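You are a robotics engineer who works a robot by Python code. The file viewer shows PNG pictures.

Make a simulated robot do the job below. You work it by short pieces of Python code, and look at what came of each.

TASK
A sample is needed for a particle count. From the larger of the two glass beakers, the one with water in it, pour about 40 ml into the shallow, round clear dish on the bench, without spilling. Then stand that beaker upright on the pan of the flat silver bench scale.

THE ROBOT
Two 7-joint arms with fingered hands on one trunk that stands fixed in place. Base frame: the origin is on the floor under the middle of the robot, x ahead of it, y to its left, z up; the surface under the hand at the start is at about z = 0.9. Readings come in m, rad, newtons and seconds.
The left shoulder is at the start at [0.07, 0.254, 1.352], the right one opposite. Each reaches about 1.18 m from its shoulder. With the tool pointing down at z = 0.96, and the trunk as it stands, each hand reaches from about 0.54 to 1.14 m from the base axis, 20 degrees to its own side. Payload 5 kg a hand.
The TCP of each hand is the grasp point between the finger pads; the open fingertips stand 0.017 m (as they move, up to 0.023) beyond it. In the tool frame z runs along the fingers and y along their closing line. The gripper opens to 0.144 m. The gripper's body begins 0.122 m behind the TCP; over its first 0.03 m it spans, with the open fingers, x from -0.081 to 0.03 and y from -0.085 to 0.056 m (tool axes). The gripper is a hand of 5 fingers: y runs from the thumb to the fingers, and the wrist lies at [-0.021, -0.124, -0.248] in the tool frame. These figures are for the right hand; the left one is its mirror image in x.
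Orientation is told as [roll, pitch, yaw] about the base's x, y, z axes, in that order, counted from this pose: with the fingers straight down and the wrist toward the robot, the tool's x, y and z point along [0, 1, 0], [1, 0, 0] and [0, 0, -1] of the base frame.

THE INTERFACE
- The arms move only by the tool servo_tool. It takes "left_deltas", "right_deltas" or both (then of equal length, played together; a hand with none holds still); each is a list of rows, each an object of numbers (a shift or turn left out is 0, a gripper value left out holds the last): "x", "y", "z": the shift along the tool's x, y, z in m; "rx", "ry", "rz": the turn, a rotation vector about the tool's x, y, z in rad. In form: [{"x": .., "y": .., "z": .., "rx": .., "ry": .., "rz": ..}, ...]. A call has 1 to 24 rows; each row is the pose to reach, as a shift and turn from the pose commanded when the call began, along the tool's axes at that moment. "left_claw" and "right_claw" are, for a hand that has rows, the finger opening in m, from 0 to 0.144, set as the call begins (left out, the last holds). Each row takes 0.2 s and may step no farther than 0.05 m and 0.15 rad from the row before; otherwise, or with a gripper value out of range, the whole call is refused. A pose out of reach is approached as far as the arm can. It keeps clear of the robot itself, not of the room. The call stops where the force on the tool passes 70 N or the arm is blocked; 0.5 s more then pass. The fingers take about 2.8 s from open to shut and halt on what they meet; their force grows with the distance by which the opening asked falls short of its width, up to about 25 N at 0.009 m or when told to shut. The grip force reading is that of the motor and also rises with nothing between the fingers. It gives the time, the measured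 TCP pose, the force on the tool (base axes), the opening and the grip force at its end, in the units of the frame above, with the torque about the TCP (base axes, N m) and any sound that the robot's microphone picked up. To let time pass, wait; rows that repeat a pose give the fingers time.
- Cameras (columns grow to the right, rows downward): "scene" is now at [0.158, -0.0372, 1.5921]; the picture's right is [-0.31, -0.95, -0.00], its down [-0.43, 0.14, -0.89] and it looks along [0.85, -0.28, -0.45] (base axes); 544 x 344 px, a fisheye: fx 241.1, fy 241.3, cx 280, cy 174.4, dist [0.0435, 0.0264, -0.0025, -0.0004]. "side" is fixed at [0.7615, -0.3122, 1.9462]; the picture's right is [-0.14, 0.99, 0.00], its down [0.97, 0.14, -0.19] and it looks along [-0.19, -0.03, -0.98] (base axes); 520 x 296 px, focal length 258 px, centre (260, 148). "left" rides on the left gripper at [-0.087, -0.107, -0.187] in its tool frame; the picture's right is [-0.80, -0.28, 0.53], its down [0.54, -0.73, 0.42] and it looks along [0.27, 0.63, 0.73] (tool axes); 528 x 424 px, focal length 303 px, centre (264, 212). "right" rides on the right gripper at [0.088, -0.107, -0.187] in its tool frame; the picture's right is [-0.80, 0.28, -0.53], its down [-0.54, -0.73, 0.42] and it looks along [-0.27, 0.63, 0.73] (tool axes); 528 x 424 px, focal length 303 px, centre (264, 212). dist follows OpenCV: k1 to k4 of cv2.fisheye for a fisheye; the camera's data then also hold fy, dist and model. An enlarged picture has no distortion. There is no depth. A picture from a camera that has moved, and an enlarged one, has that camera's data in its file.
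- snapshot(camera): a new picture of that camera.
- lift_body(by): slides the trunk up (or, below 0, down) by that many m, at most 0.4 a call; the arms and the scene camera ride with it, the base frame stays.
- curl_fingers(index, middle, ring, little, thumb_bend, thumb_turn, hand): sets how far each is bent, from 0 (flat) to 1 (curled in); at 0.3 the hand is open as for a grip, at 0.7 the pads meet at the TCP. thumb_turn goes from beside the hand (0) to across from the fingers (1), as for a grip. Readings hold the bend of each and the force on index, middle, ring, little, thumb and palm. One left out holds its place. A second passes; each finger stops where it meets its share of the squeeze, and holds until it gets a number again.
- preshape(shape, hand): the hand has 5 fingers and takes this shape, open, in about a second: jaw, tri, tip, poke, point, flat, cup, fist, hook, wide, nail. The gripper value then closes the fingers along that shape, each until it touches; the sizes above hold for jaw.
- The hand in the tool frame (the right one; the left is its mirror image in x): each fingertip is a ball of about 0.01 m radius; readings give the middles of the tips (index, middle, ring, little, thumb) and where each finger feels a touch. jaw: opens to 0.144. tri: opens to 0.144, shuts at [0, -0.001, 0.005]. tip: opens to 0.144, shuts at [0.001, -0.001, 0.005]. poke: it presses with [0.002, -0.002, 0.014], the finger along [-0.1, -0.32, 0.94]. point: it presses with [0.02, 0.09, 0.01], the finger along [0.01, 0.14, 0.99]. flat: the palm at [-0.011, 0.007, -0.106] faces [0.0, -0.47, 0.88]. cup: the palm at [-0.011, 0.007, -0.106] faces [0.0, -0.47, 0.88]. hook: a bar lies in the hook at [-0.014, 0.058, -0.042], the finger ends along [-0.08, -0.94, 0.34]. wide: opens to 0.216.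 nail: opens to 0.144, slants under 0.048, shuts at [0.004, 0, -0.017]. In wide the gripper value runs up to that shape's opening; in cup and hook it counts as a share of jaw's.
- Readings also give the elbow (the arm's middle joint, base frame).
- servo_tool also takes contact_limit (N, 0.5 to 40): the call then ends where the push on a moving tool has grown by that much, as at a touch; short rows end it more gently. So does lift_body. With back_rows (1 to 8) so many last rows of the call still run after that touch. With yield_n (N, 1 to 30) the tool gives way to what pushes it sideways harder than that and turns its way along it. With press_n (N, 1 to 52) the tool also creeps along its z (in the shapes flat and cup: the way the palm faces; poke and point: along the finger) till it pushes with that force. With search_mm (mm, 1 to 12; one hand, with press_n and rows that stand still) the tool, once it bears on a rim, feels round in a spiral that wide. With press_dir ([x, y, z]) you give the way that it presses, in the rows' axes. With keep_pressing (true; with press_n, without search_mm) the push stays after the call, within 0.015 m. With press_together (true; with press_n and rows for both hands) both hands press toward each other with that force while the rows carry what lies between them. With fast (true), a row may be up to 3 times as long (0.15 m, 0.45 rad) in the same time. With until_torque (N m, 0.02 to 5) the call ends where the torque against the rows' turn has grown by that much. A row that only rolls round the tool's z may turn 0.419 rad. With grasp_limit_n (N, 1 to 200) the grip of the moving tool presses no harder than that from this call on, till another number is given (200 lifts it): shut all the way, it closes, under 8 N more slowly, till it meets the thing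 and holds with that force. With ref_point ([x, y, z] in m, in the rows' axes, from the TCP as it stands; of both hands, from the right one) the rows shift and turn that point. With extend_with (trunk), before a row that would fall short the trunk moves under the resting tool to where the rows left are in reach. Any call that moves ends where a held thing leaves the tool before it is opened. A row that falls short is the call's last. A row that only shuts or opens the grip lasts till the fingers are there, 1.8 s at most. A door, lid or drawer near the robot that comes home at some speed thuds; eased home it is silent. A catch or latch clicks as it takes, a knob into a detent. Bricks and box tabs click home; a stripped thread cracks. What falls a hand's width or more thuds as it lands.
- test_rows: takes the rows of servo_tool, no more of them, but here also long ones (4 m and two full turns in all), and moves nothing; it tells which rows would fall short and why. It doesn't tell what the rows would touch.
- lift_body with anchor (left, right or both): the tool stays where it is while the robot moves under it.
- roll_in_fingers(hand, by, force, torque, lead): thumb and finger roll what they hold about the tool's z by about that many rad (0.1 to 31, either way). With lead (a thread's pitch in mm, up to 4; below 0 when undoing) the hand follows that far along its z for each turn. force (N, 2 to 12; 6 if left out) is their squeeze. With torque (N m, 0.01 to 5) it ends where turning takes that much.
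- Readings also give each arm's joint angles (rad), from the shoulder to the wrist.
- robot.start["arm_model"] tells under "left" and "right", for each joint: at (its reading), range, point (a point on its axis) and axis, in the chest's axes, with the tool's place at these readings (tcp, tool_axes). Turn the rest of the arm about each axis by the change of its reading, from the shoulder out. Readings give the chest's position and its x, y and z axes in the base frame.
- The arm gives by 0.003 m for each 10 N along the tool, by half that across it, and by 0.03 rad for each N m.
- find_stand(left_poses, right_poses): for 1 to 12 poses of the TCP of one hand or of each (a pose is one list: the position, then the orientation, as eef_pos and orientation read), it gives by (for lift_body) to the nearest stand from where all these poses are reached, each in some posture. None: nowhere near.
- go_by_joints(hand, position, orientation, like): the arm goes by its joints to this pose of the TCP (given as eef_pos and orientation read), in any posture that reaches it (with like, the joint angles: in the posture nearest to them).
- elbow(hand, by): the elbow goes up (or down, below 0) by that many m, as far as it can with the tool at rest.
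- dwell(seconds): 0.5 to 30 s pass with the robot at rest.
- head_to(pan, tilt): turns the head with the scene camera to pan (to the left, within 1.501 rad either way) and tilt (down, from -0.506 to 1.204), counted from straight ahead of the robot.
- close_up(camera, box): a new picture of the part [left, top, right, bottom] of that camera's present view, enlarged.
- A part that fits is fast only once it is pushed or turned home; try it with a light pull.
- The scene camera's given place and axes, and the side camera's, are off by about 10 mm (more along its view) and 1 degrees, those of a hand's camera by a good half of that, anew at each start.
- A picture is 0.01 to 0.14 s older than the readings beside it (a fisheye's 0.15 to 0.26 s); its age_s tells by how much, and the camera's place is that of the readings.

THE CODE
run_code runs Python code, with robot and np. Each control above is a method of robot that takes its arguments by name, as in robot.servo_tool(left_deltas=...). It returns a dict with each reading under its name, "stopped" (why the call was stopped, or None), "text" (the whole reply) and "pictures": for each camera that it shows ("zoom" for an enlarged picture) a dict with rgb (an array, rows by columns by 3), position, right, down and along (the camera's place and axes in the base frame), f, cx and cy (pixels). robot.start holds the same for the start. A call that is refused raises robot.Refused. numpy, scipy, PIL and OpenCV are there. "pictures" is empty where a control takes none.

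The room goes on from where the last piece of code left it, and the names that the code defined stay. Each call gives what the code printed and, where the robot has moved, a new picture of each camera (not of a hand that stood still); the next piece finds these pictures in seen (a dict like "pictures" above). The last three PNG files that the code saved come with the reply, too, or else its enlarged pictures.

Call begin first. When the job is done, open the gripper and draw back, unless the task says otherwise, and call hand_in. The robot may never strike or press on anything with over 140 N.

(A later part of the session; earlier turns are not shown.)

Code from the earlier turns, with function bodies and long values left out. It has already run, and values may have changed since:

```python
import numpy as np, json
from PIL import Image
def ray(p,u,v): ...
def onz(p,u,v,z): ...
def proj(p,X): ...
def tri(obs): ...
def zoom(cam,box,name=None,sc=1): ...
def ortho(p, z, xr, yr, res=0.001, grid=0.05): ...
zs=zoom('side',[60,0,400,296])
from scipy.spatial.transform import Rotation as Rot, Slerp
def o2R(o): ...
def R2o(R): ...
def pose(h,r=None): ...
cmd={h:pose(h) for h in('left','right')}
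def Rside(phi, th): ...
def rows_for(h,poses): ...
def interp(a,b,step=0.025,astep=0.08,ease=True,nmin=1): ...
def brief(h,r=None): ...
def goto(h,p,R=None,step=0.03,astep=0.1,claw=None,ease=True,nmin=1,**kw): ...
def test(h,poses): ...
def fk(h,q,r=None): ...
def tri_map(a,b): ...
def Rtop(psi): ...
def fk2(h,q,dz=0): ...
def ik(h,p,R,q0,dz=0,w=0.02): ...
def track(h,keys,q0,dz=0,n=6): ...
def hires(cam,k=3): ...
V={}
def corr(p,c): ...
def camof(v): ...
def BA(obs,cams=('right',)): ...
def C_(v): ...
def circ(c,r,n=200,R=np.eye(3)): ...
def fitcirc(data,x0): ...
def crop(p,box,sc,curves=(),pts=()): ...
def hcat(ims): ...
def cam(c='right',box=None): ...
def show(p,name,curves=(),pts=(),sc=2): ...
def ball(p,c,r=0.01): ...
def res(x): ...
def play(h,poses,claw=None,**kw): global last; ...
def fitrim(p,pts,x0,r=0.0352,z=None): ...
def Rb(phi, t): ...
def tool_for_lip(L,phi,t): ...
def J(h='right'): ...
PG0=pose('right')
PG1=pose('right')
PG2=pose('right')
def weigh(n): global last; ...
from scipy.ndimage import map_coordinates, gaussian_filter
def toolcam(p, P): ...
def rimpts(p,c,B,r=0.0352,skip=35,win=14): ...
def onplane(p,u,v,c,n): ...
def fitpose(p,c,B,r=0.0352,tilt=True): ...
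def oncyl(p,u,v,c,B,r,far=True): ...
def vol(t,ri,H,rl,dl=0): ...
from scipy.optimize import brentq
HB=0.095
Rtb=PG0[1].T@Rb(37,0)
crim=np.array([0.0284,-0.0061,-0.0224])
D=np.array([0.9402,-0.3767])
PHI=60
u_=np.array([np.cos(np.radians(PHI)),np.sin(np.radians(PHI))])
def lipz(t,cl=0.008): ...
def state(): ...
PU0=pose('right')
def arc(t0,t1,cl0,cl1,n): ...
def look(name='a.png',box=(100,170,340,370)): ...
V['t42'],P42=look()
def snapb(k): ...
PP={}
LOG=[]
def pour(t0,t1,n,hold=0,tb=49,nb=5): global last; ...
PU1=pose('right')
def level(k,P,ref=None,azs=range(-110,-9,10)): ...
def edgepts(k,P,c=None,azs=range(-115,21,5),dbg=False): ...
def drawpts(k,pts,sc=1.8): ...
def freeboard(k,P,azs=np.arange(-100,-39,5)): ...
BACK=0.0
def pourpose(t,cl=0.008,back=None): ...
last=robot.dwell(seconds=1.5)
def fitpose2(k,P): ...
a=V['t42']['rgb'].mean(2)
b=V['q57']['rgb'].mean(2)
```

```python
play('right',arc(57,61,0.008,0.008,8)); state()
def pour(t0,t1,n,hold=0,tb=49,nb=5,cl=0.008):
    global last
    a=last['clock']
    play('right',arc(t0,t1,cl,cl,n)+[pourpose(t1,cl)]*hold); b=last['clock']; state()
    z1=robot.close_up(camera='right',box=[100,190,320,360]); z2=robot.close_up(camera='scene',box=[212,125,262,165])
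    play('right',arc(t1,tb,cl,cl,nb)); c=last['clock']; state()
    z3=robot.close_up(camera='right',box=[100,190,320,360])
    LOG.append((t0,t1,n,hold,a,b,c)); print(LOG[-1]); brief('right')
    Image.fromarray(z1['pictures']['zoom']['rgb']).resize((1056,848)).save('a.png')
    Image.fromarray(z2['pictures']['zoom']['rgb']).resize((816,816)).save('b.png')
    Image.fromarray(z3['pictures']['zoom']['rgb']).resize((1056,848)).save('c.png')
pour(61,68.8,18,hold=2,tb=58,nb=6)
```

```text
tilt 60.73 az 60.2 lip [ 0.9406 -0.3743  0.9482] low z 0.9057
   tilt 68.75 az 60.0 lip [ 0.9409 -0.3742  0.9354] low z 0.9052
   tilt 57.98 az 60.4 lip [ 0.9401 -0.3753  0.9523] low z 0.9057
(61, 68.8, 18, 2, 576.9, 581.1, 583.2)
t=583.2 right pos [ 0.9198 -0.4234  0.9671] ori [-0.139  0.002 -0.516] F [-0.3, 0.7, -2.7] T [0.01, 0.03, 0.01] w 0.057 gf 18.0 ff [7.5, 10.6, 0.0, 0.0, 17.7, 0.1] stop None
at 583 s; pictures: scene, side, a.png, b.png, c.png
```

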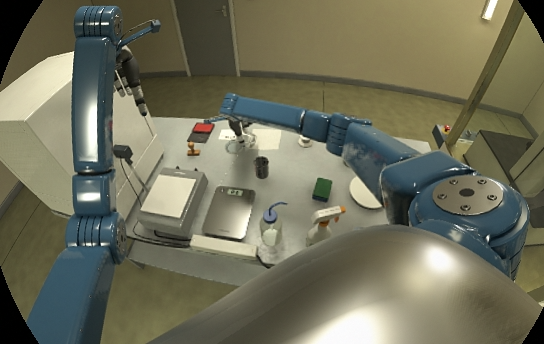

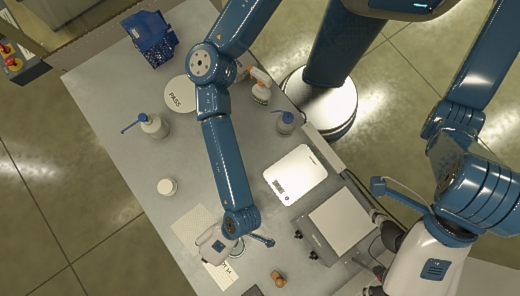

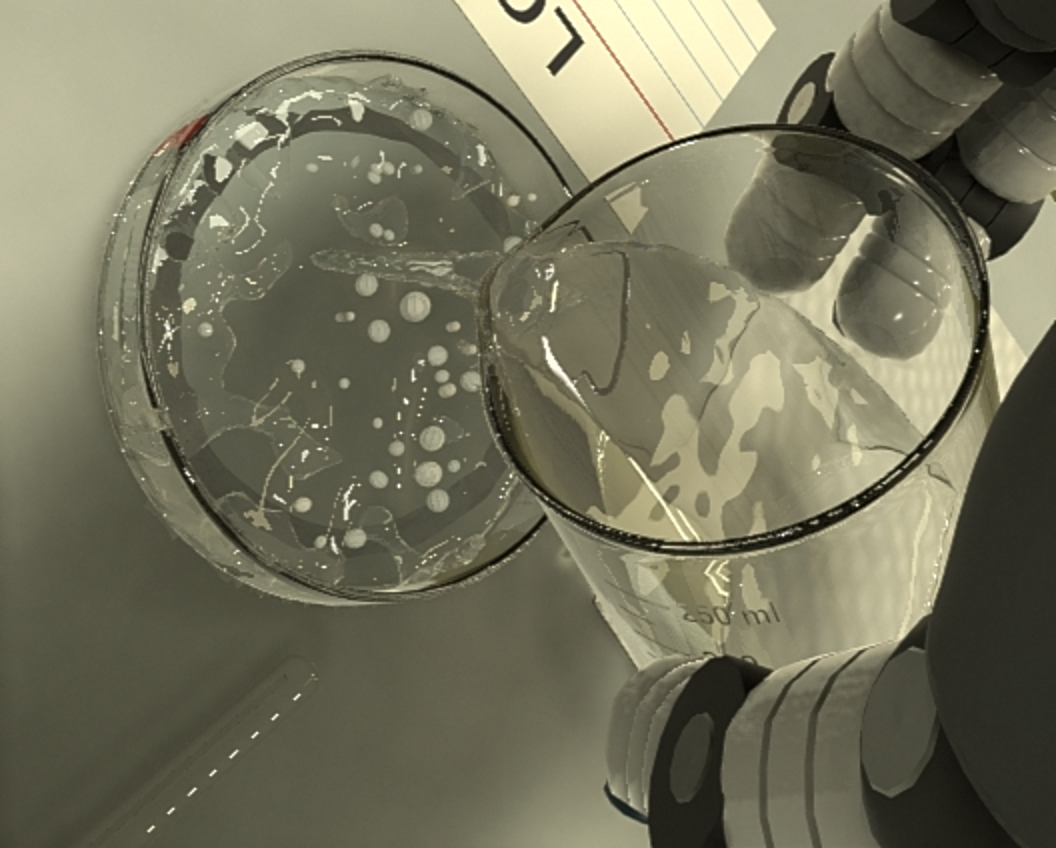

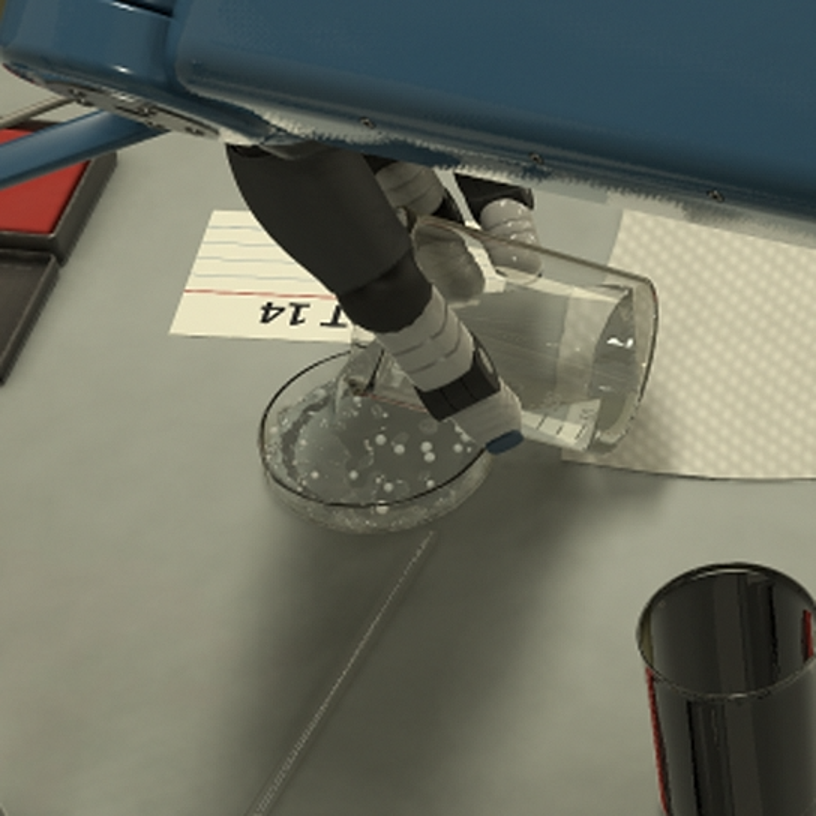

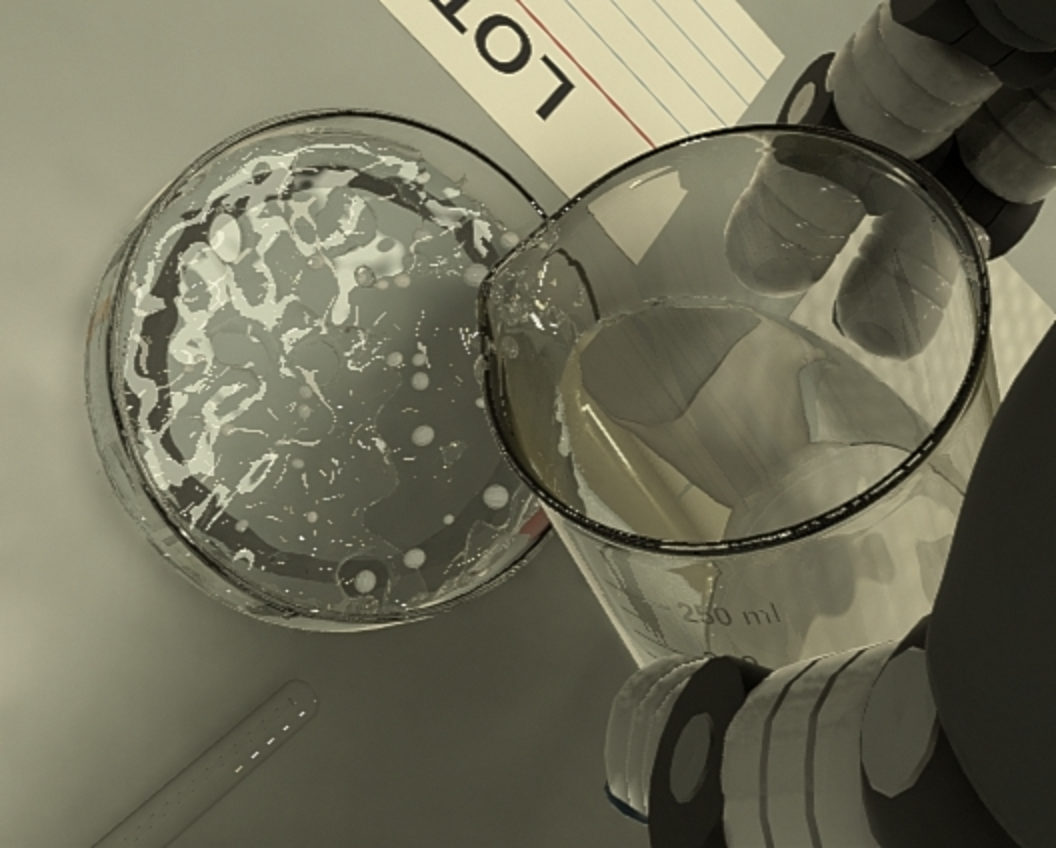

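```python
last=robot.dwell(seconds=2)
play('right',arc(58,30,0.008,0.035,16)); play('right',arc(30,0,0.035,0.07,18)); state()
last=robot.dwell(seconds=4)
V['u2']=zoom('right',[185,200,335,335]); PU2=pose('right')
f2=freeboard('u2',PU2); fitpose2('u2',PU2)
W3=weigh(3)
hcat([Image.fromarray(V[k]['rgb']).resize((950,763),Image.BICUBIC) for k in('u0','u2')]).save('a.png')
zoom('scene',[212,112,272,165],'b.png',1.6)
```

```text
tilt 0.29 az 60.3 lip [ 0.9392 -0.3751  1.0623] low z 0.9673
u2 rim [ 0.7  0.5  8.2  6.8  0.1  0.5  0.3 -0.1 -0.2 -0.4 -8.  -6.8 -5.5] 
   free [63.6 63.  54.7 55.8 61.8 60.8 60.5 60.5 60.2 56.9 60.  54.1 47.8] med 60.2
u2 [ 0.0253 -0.0048 -0.0218] [-1.33 -6.84  0.02] 0.46 shift [-1.5 -1.3 -2.8]
weigh [-2.01 -2.01 -1.96] [-0.01   -0.02   -1.9933]
at 688 s; pictures: scene, right, side, a.png, b.png
```

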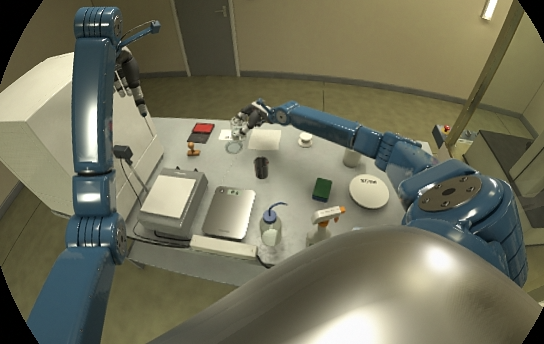

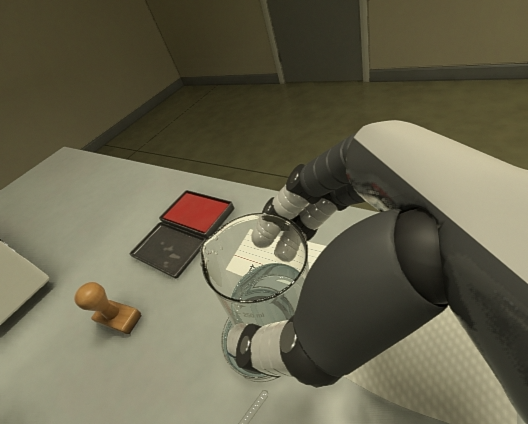

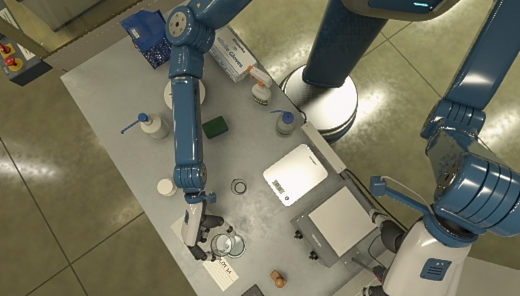

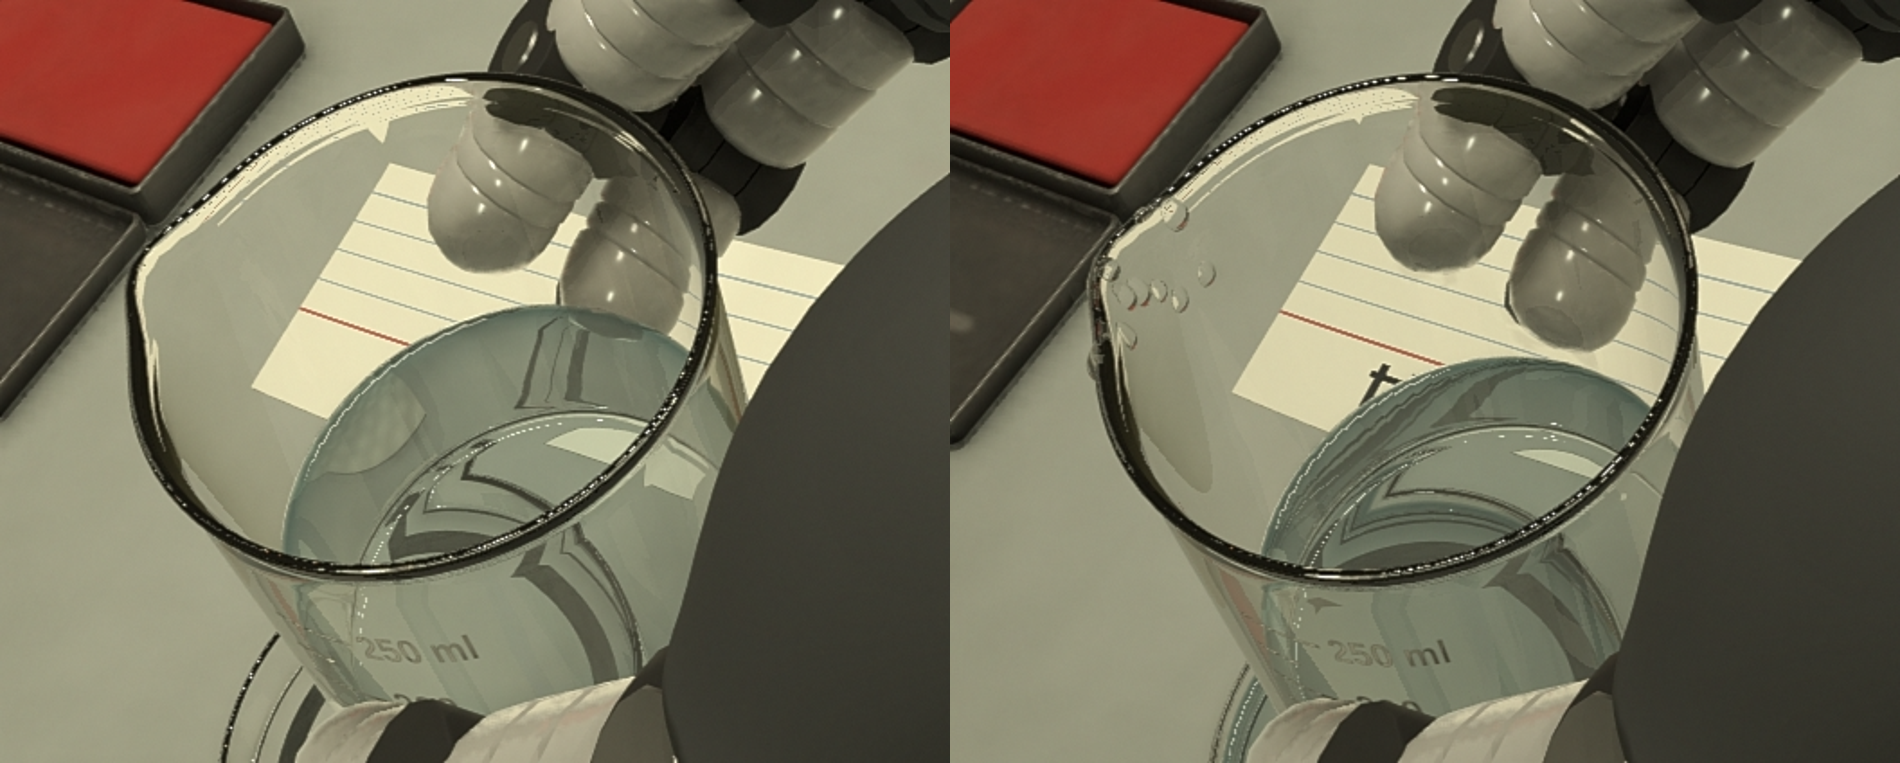

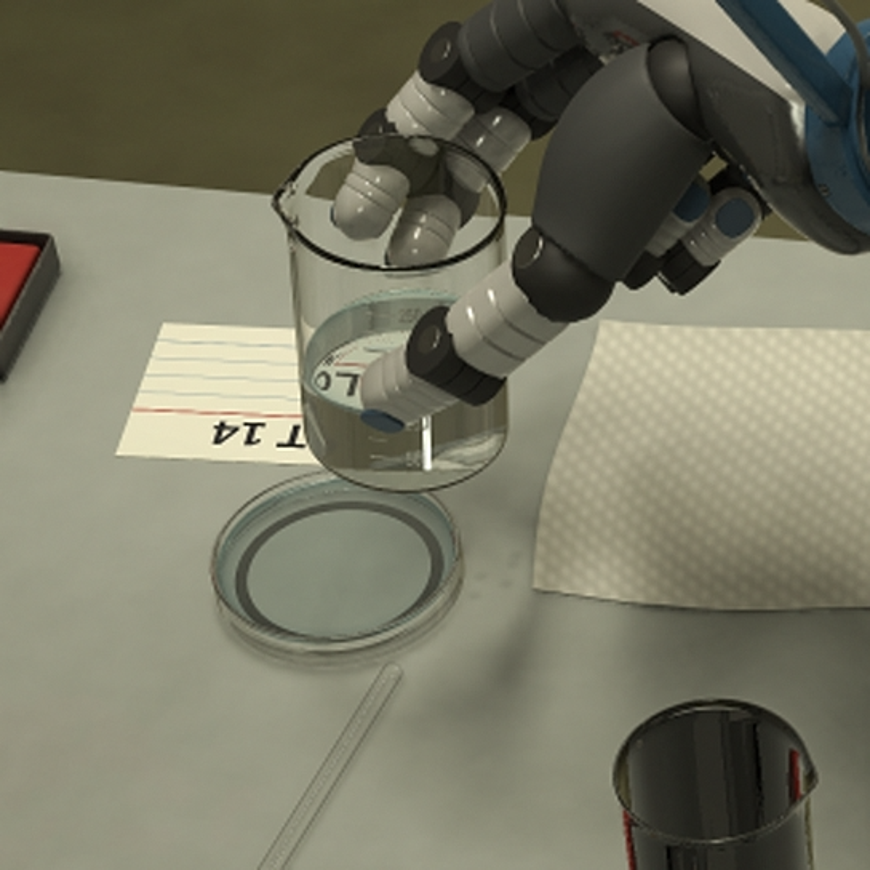

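```python
hcat([ortho(C_(v),0.918,(0.42,0.86),(-0.46,0.02),res=0.0006) for v in('r3','r1')]).save('a.png')
V['u3']=zoom('right',[185,200,335,335]); PU3=pose('right'); c3,B3=fitpose2('u3',PU3)
```

```text
u3 [ 0.0252 -0.0044 -0.0215] [-1.34 -6.79  0.  ] 0.45 shift [-1.3 -1.7 -3. ]
at 688 s; pictures: a.png
```

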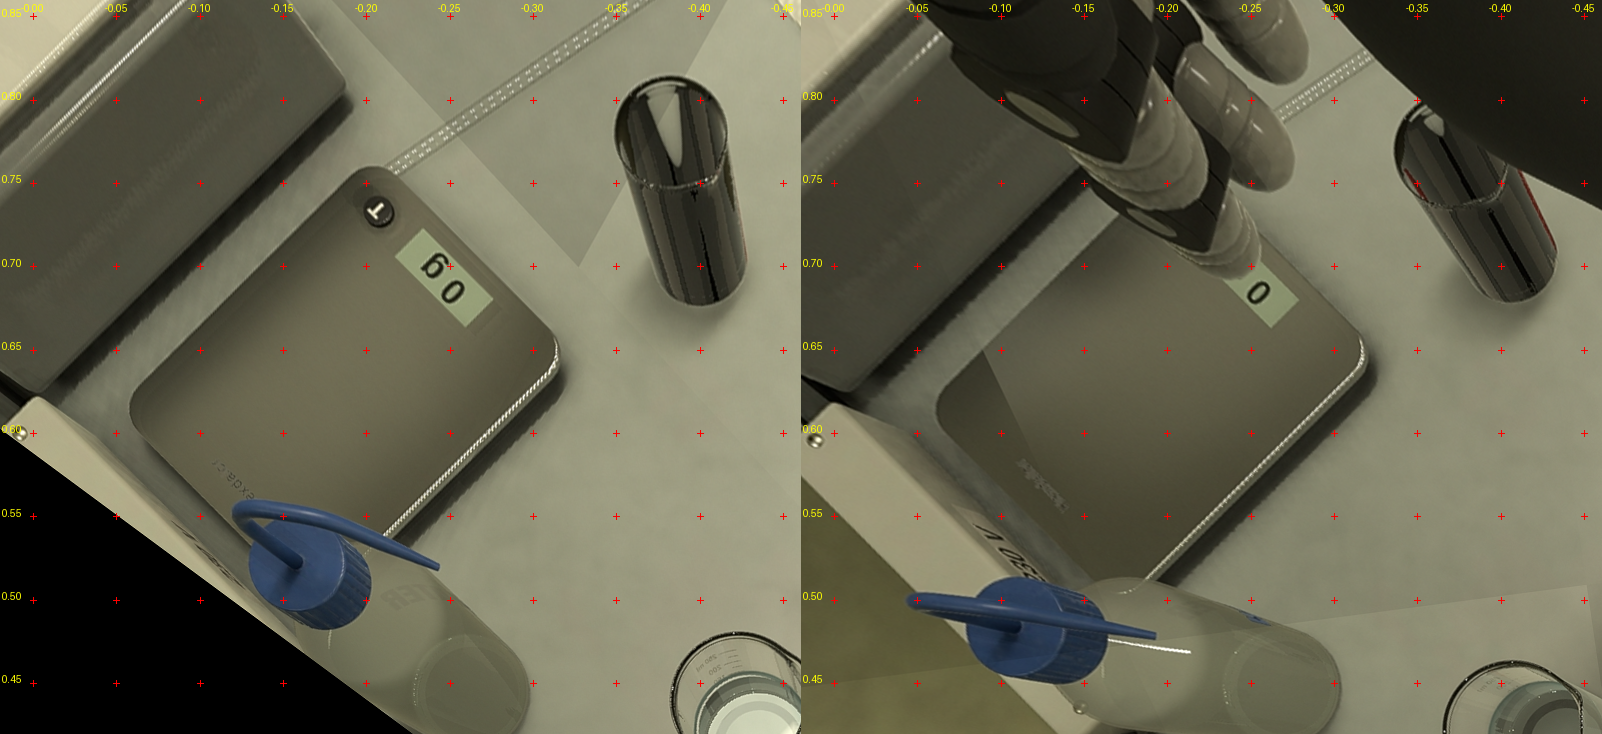

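```python
Rtb2=Rtb@Rot.from_euler('y',-5.6,degrees=True).as_matrix()
crim2=crim+(c3-np.array([0.0271,-0.0045,-0.0195]))
ptb2=crim2-HB*Rtb2[:,2]
def stand(o,phi):
    R=Rb(phi,0)@Rtb2.T; return np.array(o)-R@ptb2,R
pm,Rm=cmd['right']; o=pm+Rm@ptb2; print(o)
SC=(0.626,-0.182)
keys=[stand((o[0],o[1],1.02),60),stand((0.77,-0.30,1.02),90),stand((*SC,1.02),113),stand((*SC,0.91),113)]
r=test('right',keys); track('right',keys,last['right_joint angles'])
if 'every row' in r['text']:
    ok=goto('right',*keys[0],step=0.012,astep=0.03); J()
    if ok: ok=goto('right',*keys[1],step=0.015,astep=0.045); J()
    if ok: ok=goto('right',*keys[2],step=0.015,astep=0.045); J()
```

```text
[ 0.9241 -0.4049  0.9673]
every row is in reach
right fingertips at the last pose, as now bent (base frame): [[0.658, -0.157, 0.973], [0.667, -0.172, 0.955], [0.661, -0.267, 1.01], [0.666, -0.283, 1.003], [0.586, -0.198, 0.965]]
[ 0.9284 -0.4095  1.079 ] q [ 0.72  0.87 -0.77  1.34  1.   -0.57  1.09] e 0.000 elbow [ 0.3  -0.6   1.28] wrist [ 0.73 -0.51  1.24]
[ 0.776  -0.3019  1.079 ] q [ 0.58  0.99 -0.74  1.6   1.58 -0.63  0.41] e 0.000 elbow [ 0.24 -0.63  1.28] wrist [ 0.65 -0.49  1.24]
[ 0.6323 -0.1814  1.079 ] q [ 0.51  1.   -0.78  1.85  1.69 -0.74  0.2 ] e 0.000 elbow [ 0.23 -0.64  1.28] wrist [ 0.59 -0.4   1.24]
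[ 0.6323 -0.1814  0.969 ] q [ 0.41  0.9  -0.8   1.67  1.73 -0.69 -0.02] e 0.000 elbow [ 0.22 -0.6   1.23] wrist [ 0.59 -0.4   1.13]
t=689.7 right pos [ 0.9293 -0.4089  1.0798] ori [ 0.772 -0.006 -0.517] F [-0.1, -0.5, -1.8] T [-0.04, -0.01, -0.01] w 0.0584 gf 18.4 ff [7.7, 10.4, 0.0, 0.1, 17.5, 0.0] stop None
   q [0.702, 0.876, -0.752, 1.375, 0.967, -0.574, 1.119] elbow [0.2943, -0.5998, 1.2766]
t=694.9 right pos [ 0.7762 -0.3006  1.0799] ori [ 0.772 -0.005  0.002] F [-0.2, -0.5, -2.1] T [-0.02, -0.04, 0.02] w 0.0575 gf 17.8 ff [7.4, 10.7, 0.0, 0.0, 17.5, 0.1] stop None
   q [0.602, 1.019, -0.792, 1.627, 1.578, -0.599, 0.438] elbow [0.2399, -0.6387, 1.2952]
t=699.1 right pos [ 0.6308 -0.1809  1.0771] ori [ 0.773 -0.002  0.408] F [-0.1, -1.1, -2.2] T [-0.03, 0.01, 0.03] w 0.0576 gf 18.1 ff [7.5, 11.4, 0.0, 0.0, 18.1, 0.0] stop None
   q [0.531, 1.023, -0.82, 1.866, 1.689, -0.717, 0.213] elbow [0.223, -0.6387, 1.2861]
at 699 s; pictures: scene, right, side
```

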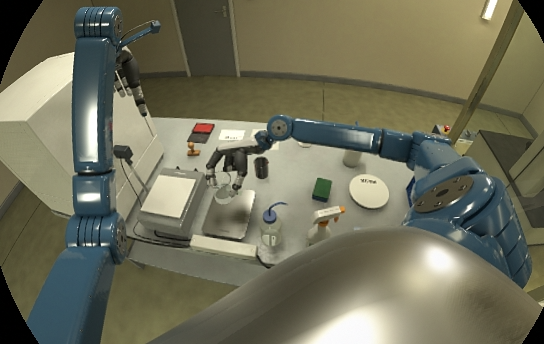

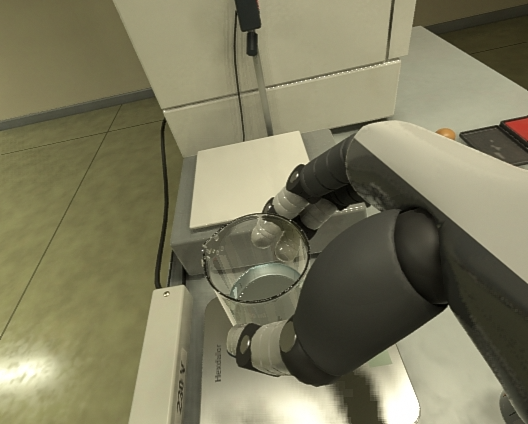

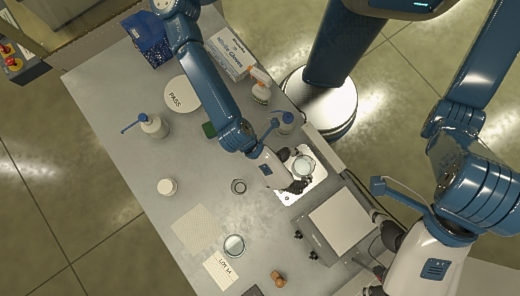

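```python
goto('right',*stand((*SC,0.96),113),step=0.012); J()
goto('right',*stand((*SC,0.932),113),step=0.006,contact_limit=3); J()
V['u4']=zoom('right',[185,200,335,335]); PU4=pose('right'); c4,B4=fitpose2('u4',PU4)
zoom('scene',[190,150,290,245],'a.png',1.7)
zoom('side',[205,220,265,270],'b.png',2)
```

```text
t=701.2 right pos [ 0.6324 -0.181   1.0175] ori [0.773 0.    0.408] F [0.5, -0.2, -1.3] T [-0.02, -0.05, 0.04] w 0.0576 gf 18.0 ff [7.4, 11.3, 0.1, 0.0, 18.1, 0.0] stop None
   q [0.483, 0.974, -0.843, 1.778, 1.716, -0.679, 0.098] elbow [0.2219, -0.6276, 1.26]
t=703.1 right pos [ 0.632  -0.1798  0.99  ] ori [0.773 0.    0.408] F [-0.6, 0.0, -1.7] T [0.03, -0.02, 0.01] w 0.0576 gf 18.3 ff [7.4, 11.3, 0.0, 0.0, 18.1, 0.0] stop None
   q [0.457, 0.946, -0.843, 1.735, 1.724, -0.668, 0.042] elbow [0.2208, -0.6177, 1.249]
u4 [ 0.0231 -0.007  -0.0235] [-0.73 -8.08  0.09] 0.67 shift [-4.2  0.9 -3.4]
at 703 s; pictures: scene, right, side, a.png, b.png
```

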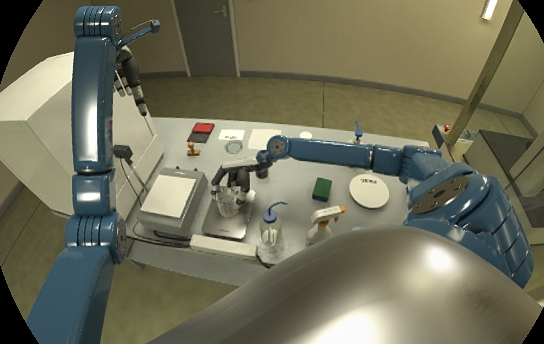

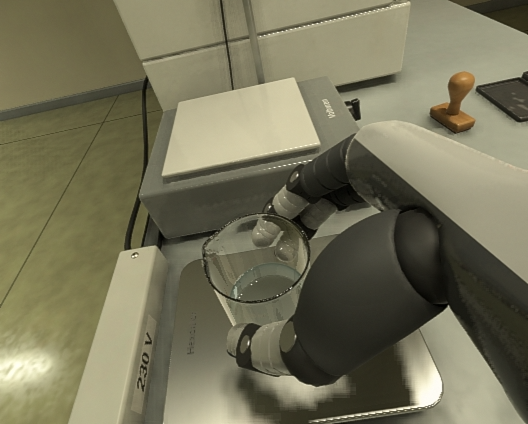

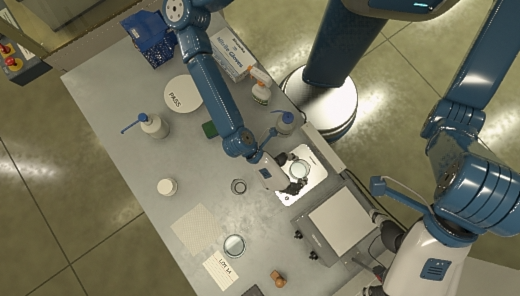

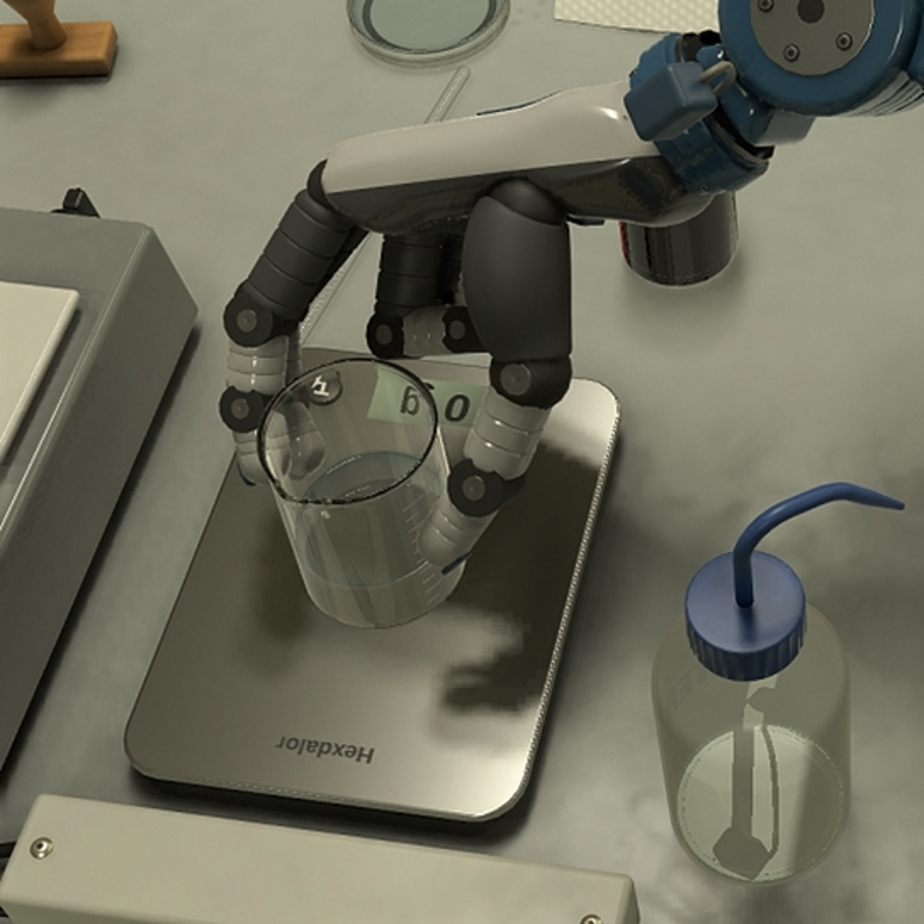

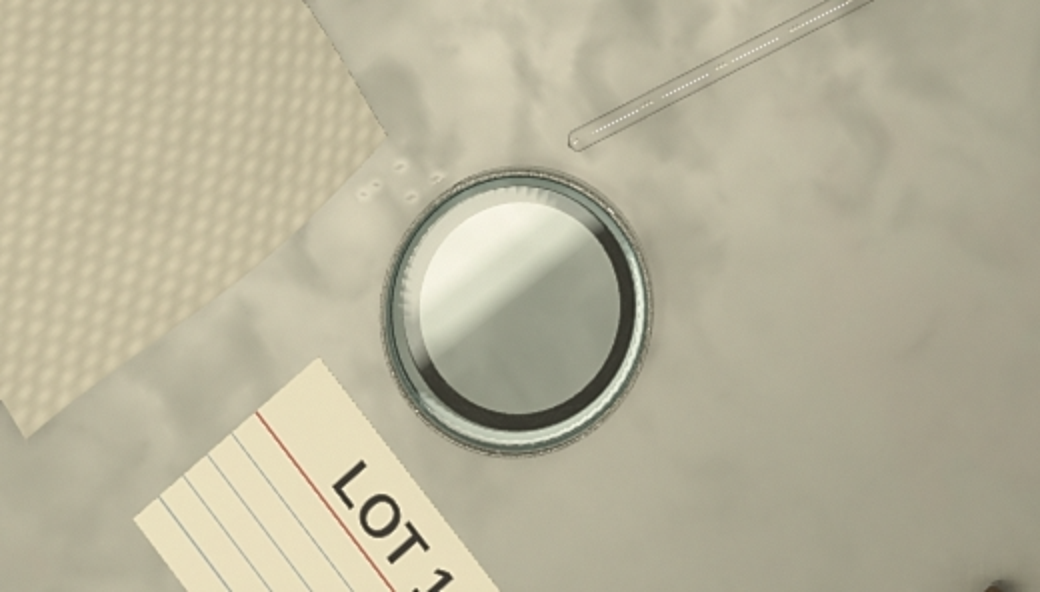

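```python
Rtb2=Rtb@Rot.from_euler('y',-6.5,degrees=True).as_matrix()
crim2=crim+(0.5*(c4+c3)-np.array([0.0271,-0.0045,-0.0195])); ptb2=crim2-HB*Rtb2[:,2]
goto('right',*stand((*SC,0.929),113),step=0.003,nmin=3)
goto('right',*stand((*SC,0.910),113),step=0.001,ease=False,contact_limit=2.2)
last=robot.dwell(seconds=3); print(last['right_mean force']); pm,Rm=pose('right'); print(pm+Rm@ptb2)
zoom('scene',[200,170,260,225],'a.png',1.5)
```

```text
t=703.9 right pos [ 0.6337 -0.1794  0.988 ] ori [0.756 0.    0.408] F [0.1, -0.1, -1.6] T [-0.04, -0.01, 0.03] w 0.0576 gf 18.4 ff [7.3, 11.3, 0.1, 0.1, 18.1, 0.0] stop None
STOP/short stopped in row 17 (right hand): the force on the tool changed by as much as was asked; the commanded pose now lies on the row's line, as far along as the tool got 0.0058 0.0057
t=707.8 right pos [ 0.6328 -0.1794  0.9748] ori [0.756 0.    0.408] F [-0.5, -0.2, -0.9] T [-0.01, 0.0, -0.02] w 0.0576 gf 18.1 ff [7.4, 11.4, 0.0, 0.0, 18.2, 0.1] stop stopped in row 17 (right hand): the force on the tool changed by as much as was asked; the commanded pose now lies on the row's line, as far along as the tool got
[-0.08, 0.07, -1.57]
[ 0.6258 -0.1816  0.9158]
at 711 s; pictures: scene, right, side, a.png
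```

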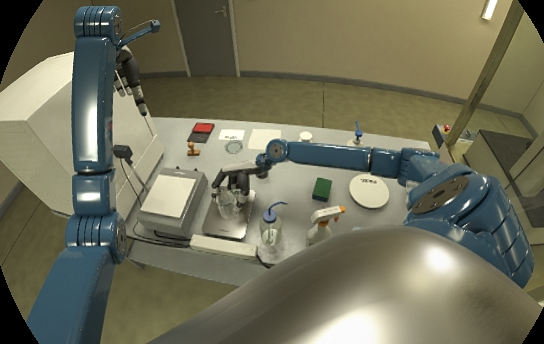

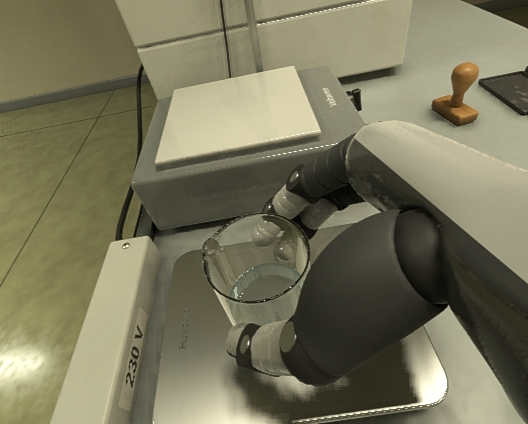

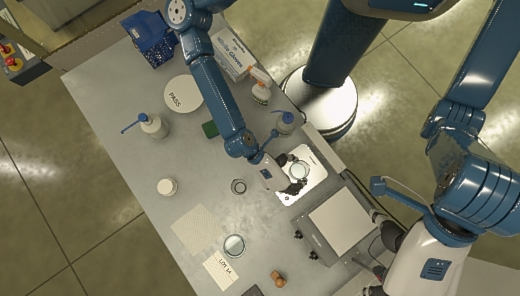

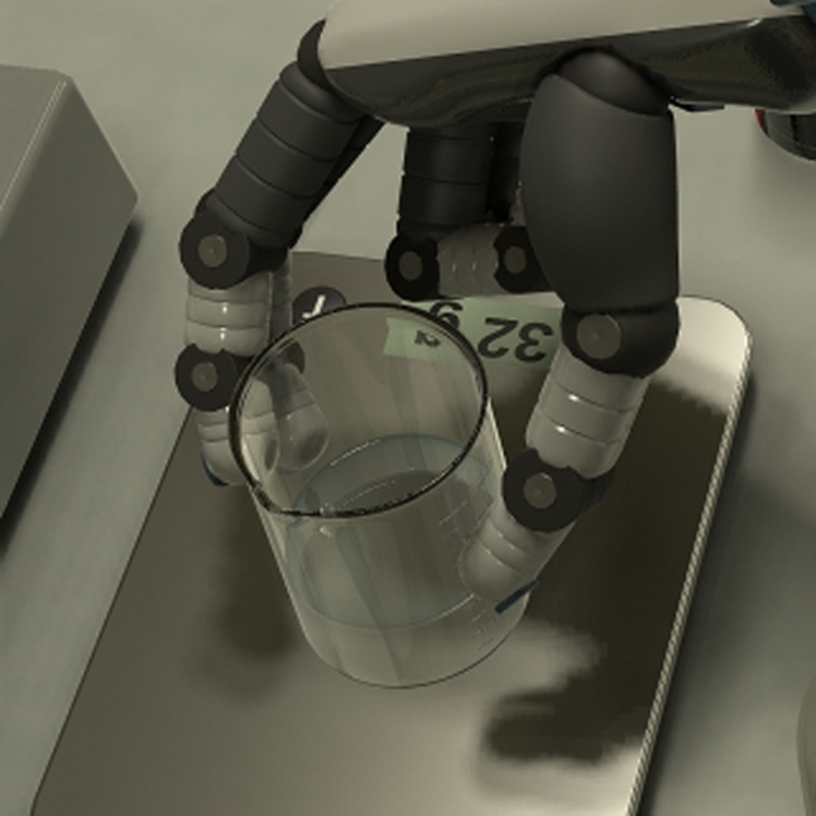

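```python
goto('right',cmd['right'][0]-[0,0,0.0015],nmin=3)
last=robot.dwell(seconds=2); print(last['right_mean force'])
play('right',[cmd['right']]*4,claw=0.075); brief('right')
play('right',[cmd['right']]*4,claw=0.105); brief('right')
Rr=cmd['right'][1]; p0=cmd['right'][0].copy()
zoom('scene',[200,170,260,225],'a.png',1.5)
ok=goto('right',p0-0.07*Rr[:,2],step=0.01,contact_limit=2.5); J()
V['f1']=zoom('right',[130,190,330,370],'b.png',2); PF1=pose('right')
```

```text
t=711.6 right pos [ 0.6321 -0.1783  0.9735] ori [ 0.756 -0.005  0.409] F [0.4, -0.7, 4.1] T [-0.02, -0.08, -0.01] w 0.0582 gf 18.1 ff [7.2, 11.8, 0.0, 0.0, 18.3, 0.0] stop None
[-0.34, -0.43, 2.84]
t=716.4 right pos [ 0.6332 -0.1805  0.9746] ori [0.759 0.    0.408] F [-0.5, -0.2, 0.5] T [-0.02, 0.01, 0.03] w 0.0751 gf 0.0 ff [0.0, 0.1, 0.1, 0.1, 0.4, 0.1] stop None
t=718.0 right pos [ 0.6333 -0.1805  0.9747] ori [0.759 0.    0.408] F [0.1, 0.2, 0.2] T [0.02, 0.0, 0.02] w 0.1034 gf 0.0 ff [0.0, 0.0, 0.0, 0.0, 0.0, 0.0] stop None
t=721.4 right pos [ 0.6518 -0.2236  1.0223] ori [0.759 0.    0.408] F [-0.8, -0.7, -0.6] T [0.01, 0.01, -0.03] w 0.1034 gf 0.1 ff [0.0, 0.0, 0.0, 0.0, 0.0, 0.0] stop None
   q [0.48, 0.988, -0.784, 1.712, 1.791, -0.745, -0.002] elbow [0.2185, -0.6314, 1.2647]
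at 721 s; pictures: scene, right, side, a.png, b.png
```

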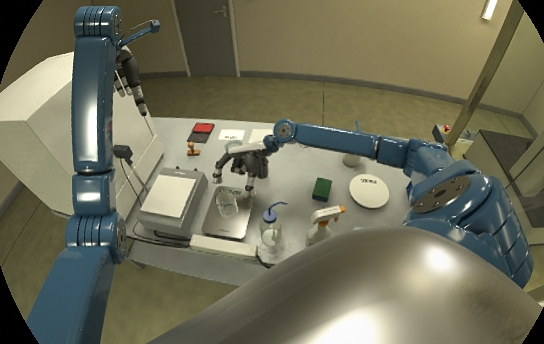

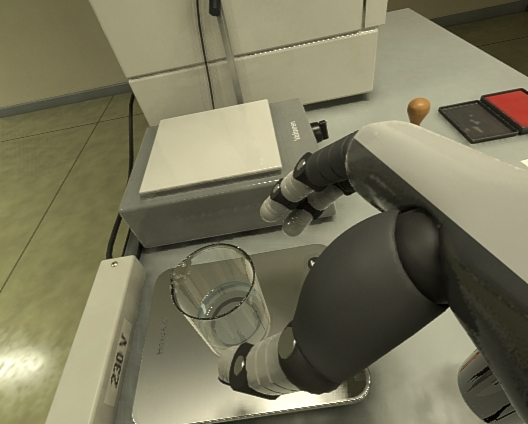

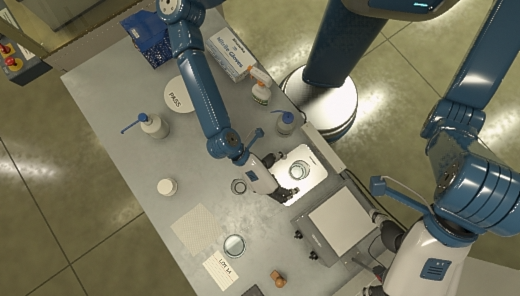

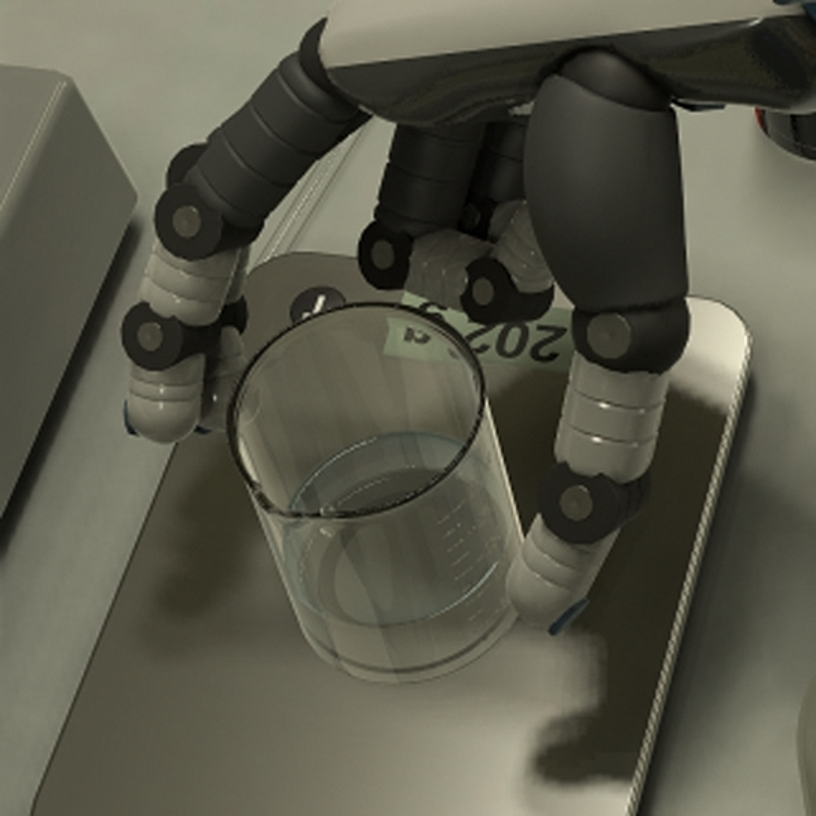

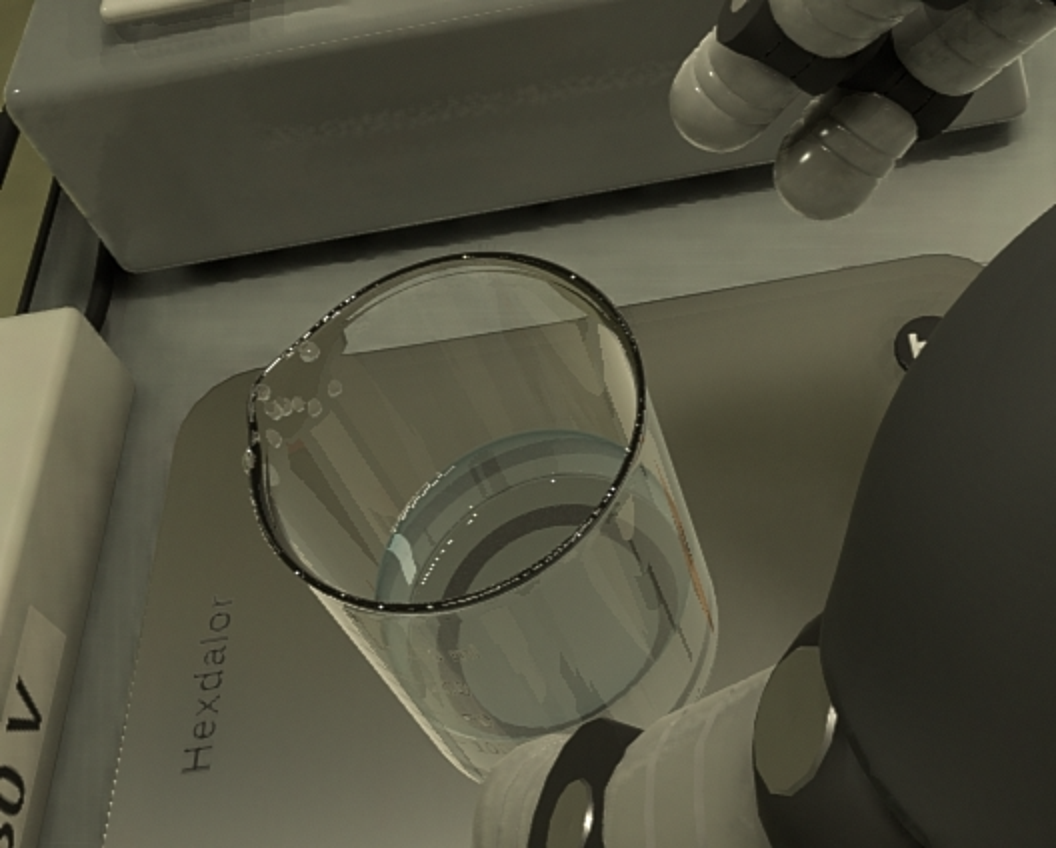

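```python
p=C_('f1'); c,e=fitrim(p,np.array([(480,255),(570,275),(635,360),(632,455),(560,552),(420,608),(310,582),(385,278)])/2,[0.626,-0.182,1.01]); print(c,e)
print([round(1000*oncyl(p,u/2,v/2,c,np.eye(3),0.033)[2],1) for u,v in [(550,431),(610,439),(480,446),(420,492),(385,550)]])
goto('right',(0.66,-0.30,1.14),Rside(105,50)); J()
goto('right',(0.66,-0.52,1.25),Rtop(40),claw=0.144); J()
last=robot.dwell(seconds=5)
zoom('scene',[190,125,290,240],'a.png',1.7)
z=zoom('side',[60,0,400,296])
hcat([Image.fromarray(zs['rgb']).resize((936,533)),Image.fromarray(z['rgb']).resize((936,533))]).save('b.png')
zoom('side',[210,135,340,270],'c.png',2)
```

```text
[ 0.6253 -0.1792  1.0095] 0.00040768029264201533
[np.float64(-62.0), np.float64(-60.6), np.float64(-61.0), np.float64(-61.3), np.float64(-61.5)]
t=723.3 right pos [ 0.6583 -0.3011  1.1404] ori [ 0.698 -0.004  0.258] F [0.0, 0.1, 0.3] T [0.0, 0.03, -0.01] w 0.1036 gf 0.0 ff [0.0, 0.0, 0.0, 0.1, 0.0, 0.1] stop None
   q [0.522, 1.215, -0.71, 1.873, 1.763, -0.723, 0.243] elbow [0.1861, -0.6857, 1.3554]
t=726.2 right pos [ 0.6585 -0.5218  1.248 ] ori [ 0.002 -0.006  0.698] F [-0.3, 0.5, -0.2] T [-0.03, 0.0, 0.02] w 0.1394 gf 0.0 ff [0.1, 0.1, 0.0, 0.0, 0.1, 0.0] stop None
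   q [0.675, 1.415, -0.578, 1.799, 1.733, -1.094, -0.433] elbow [0.1504, -0.7155, 1.4525]
at 731 s; pictures: scene, right, side, a.png, b.png, c.png
```

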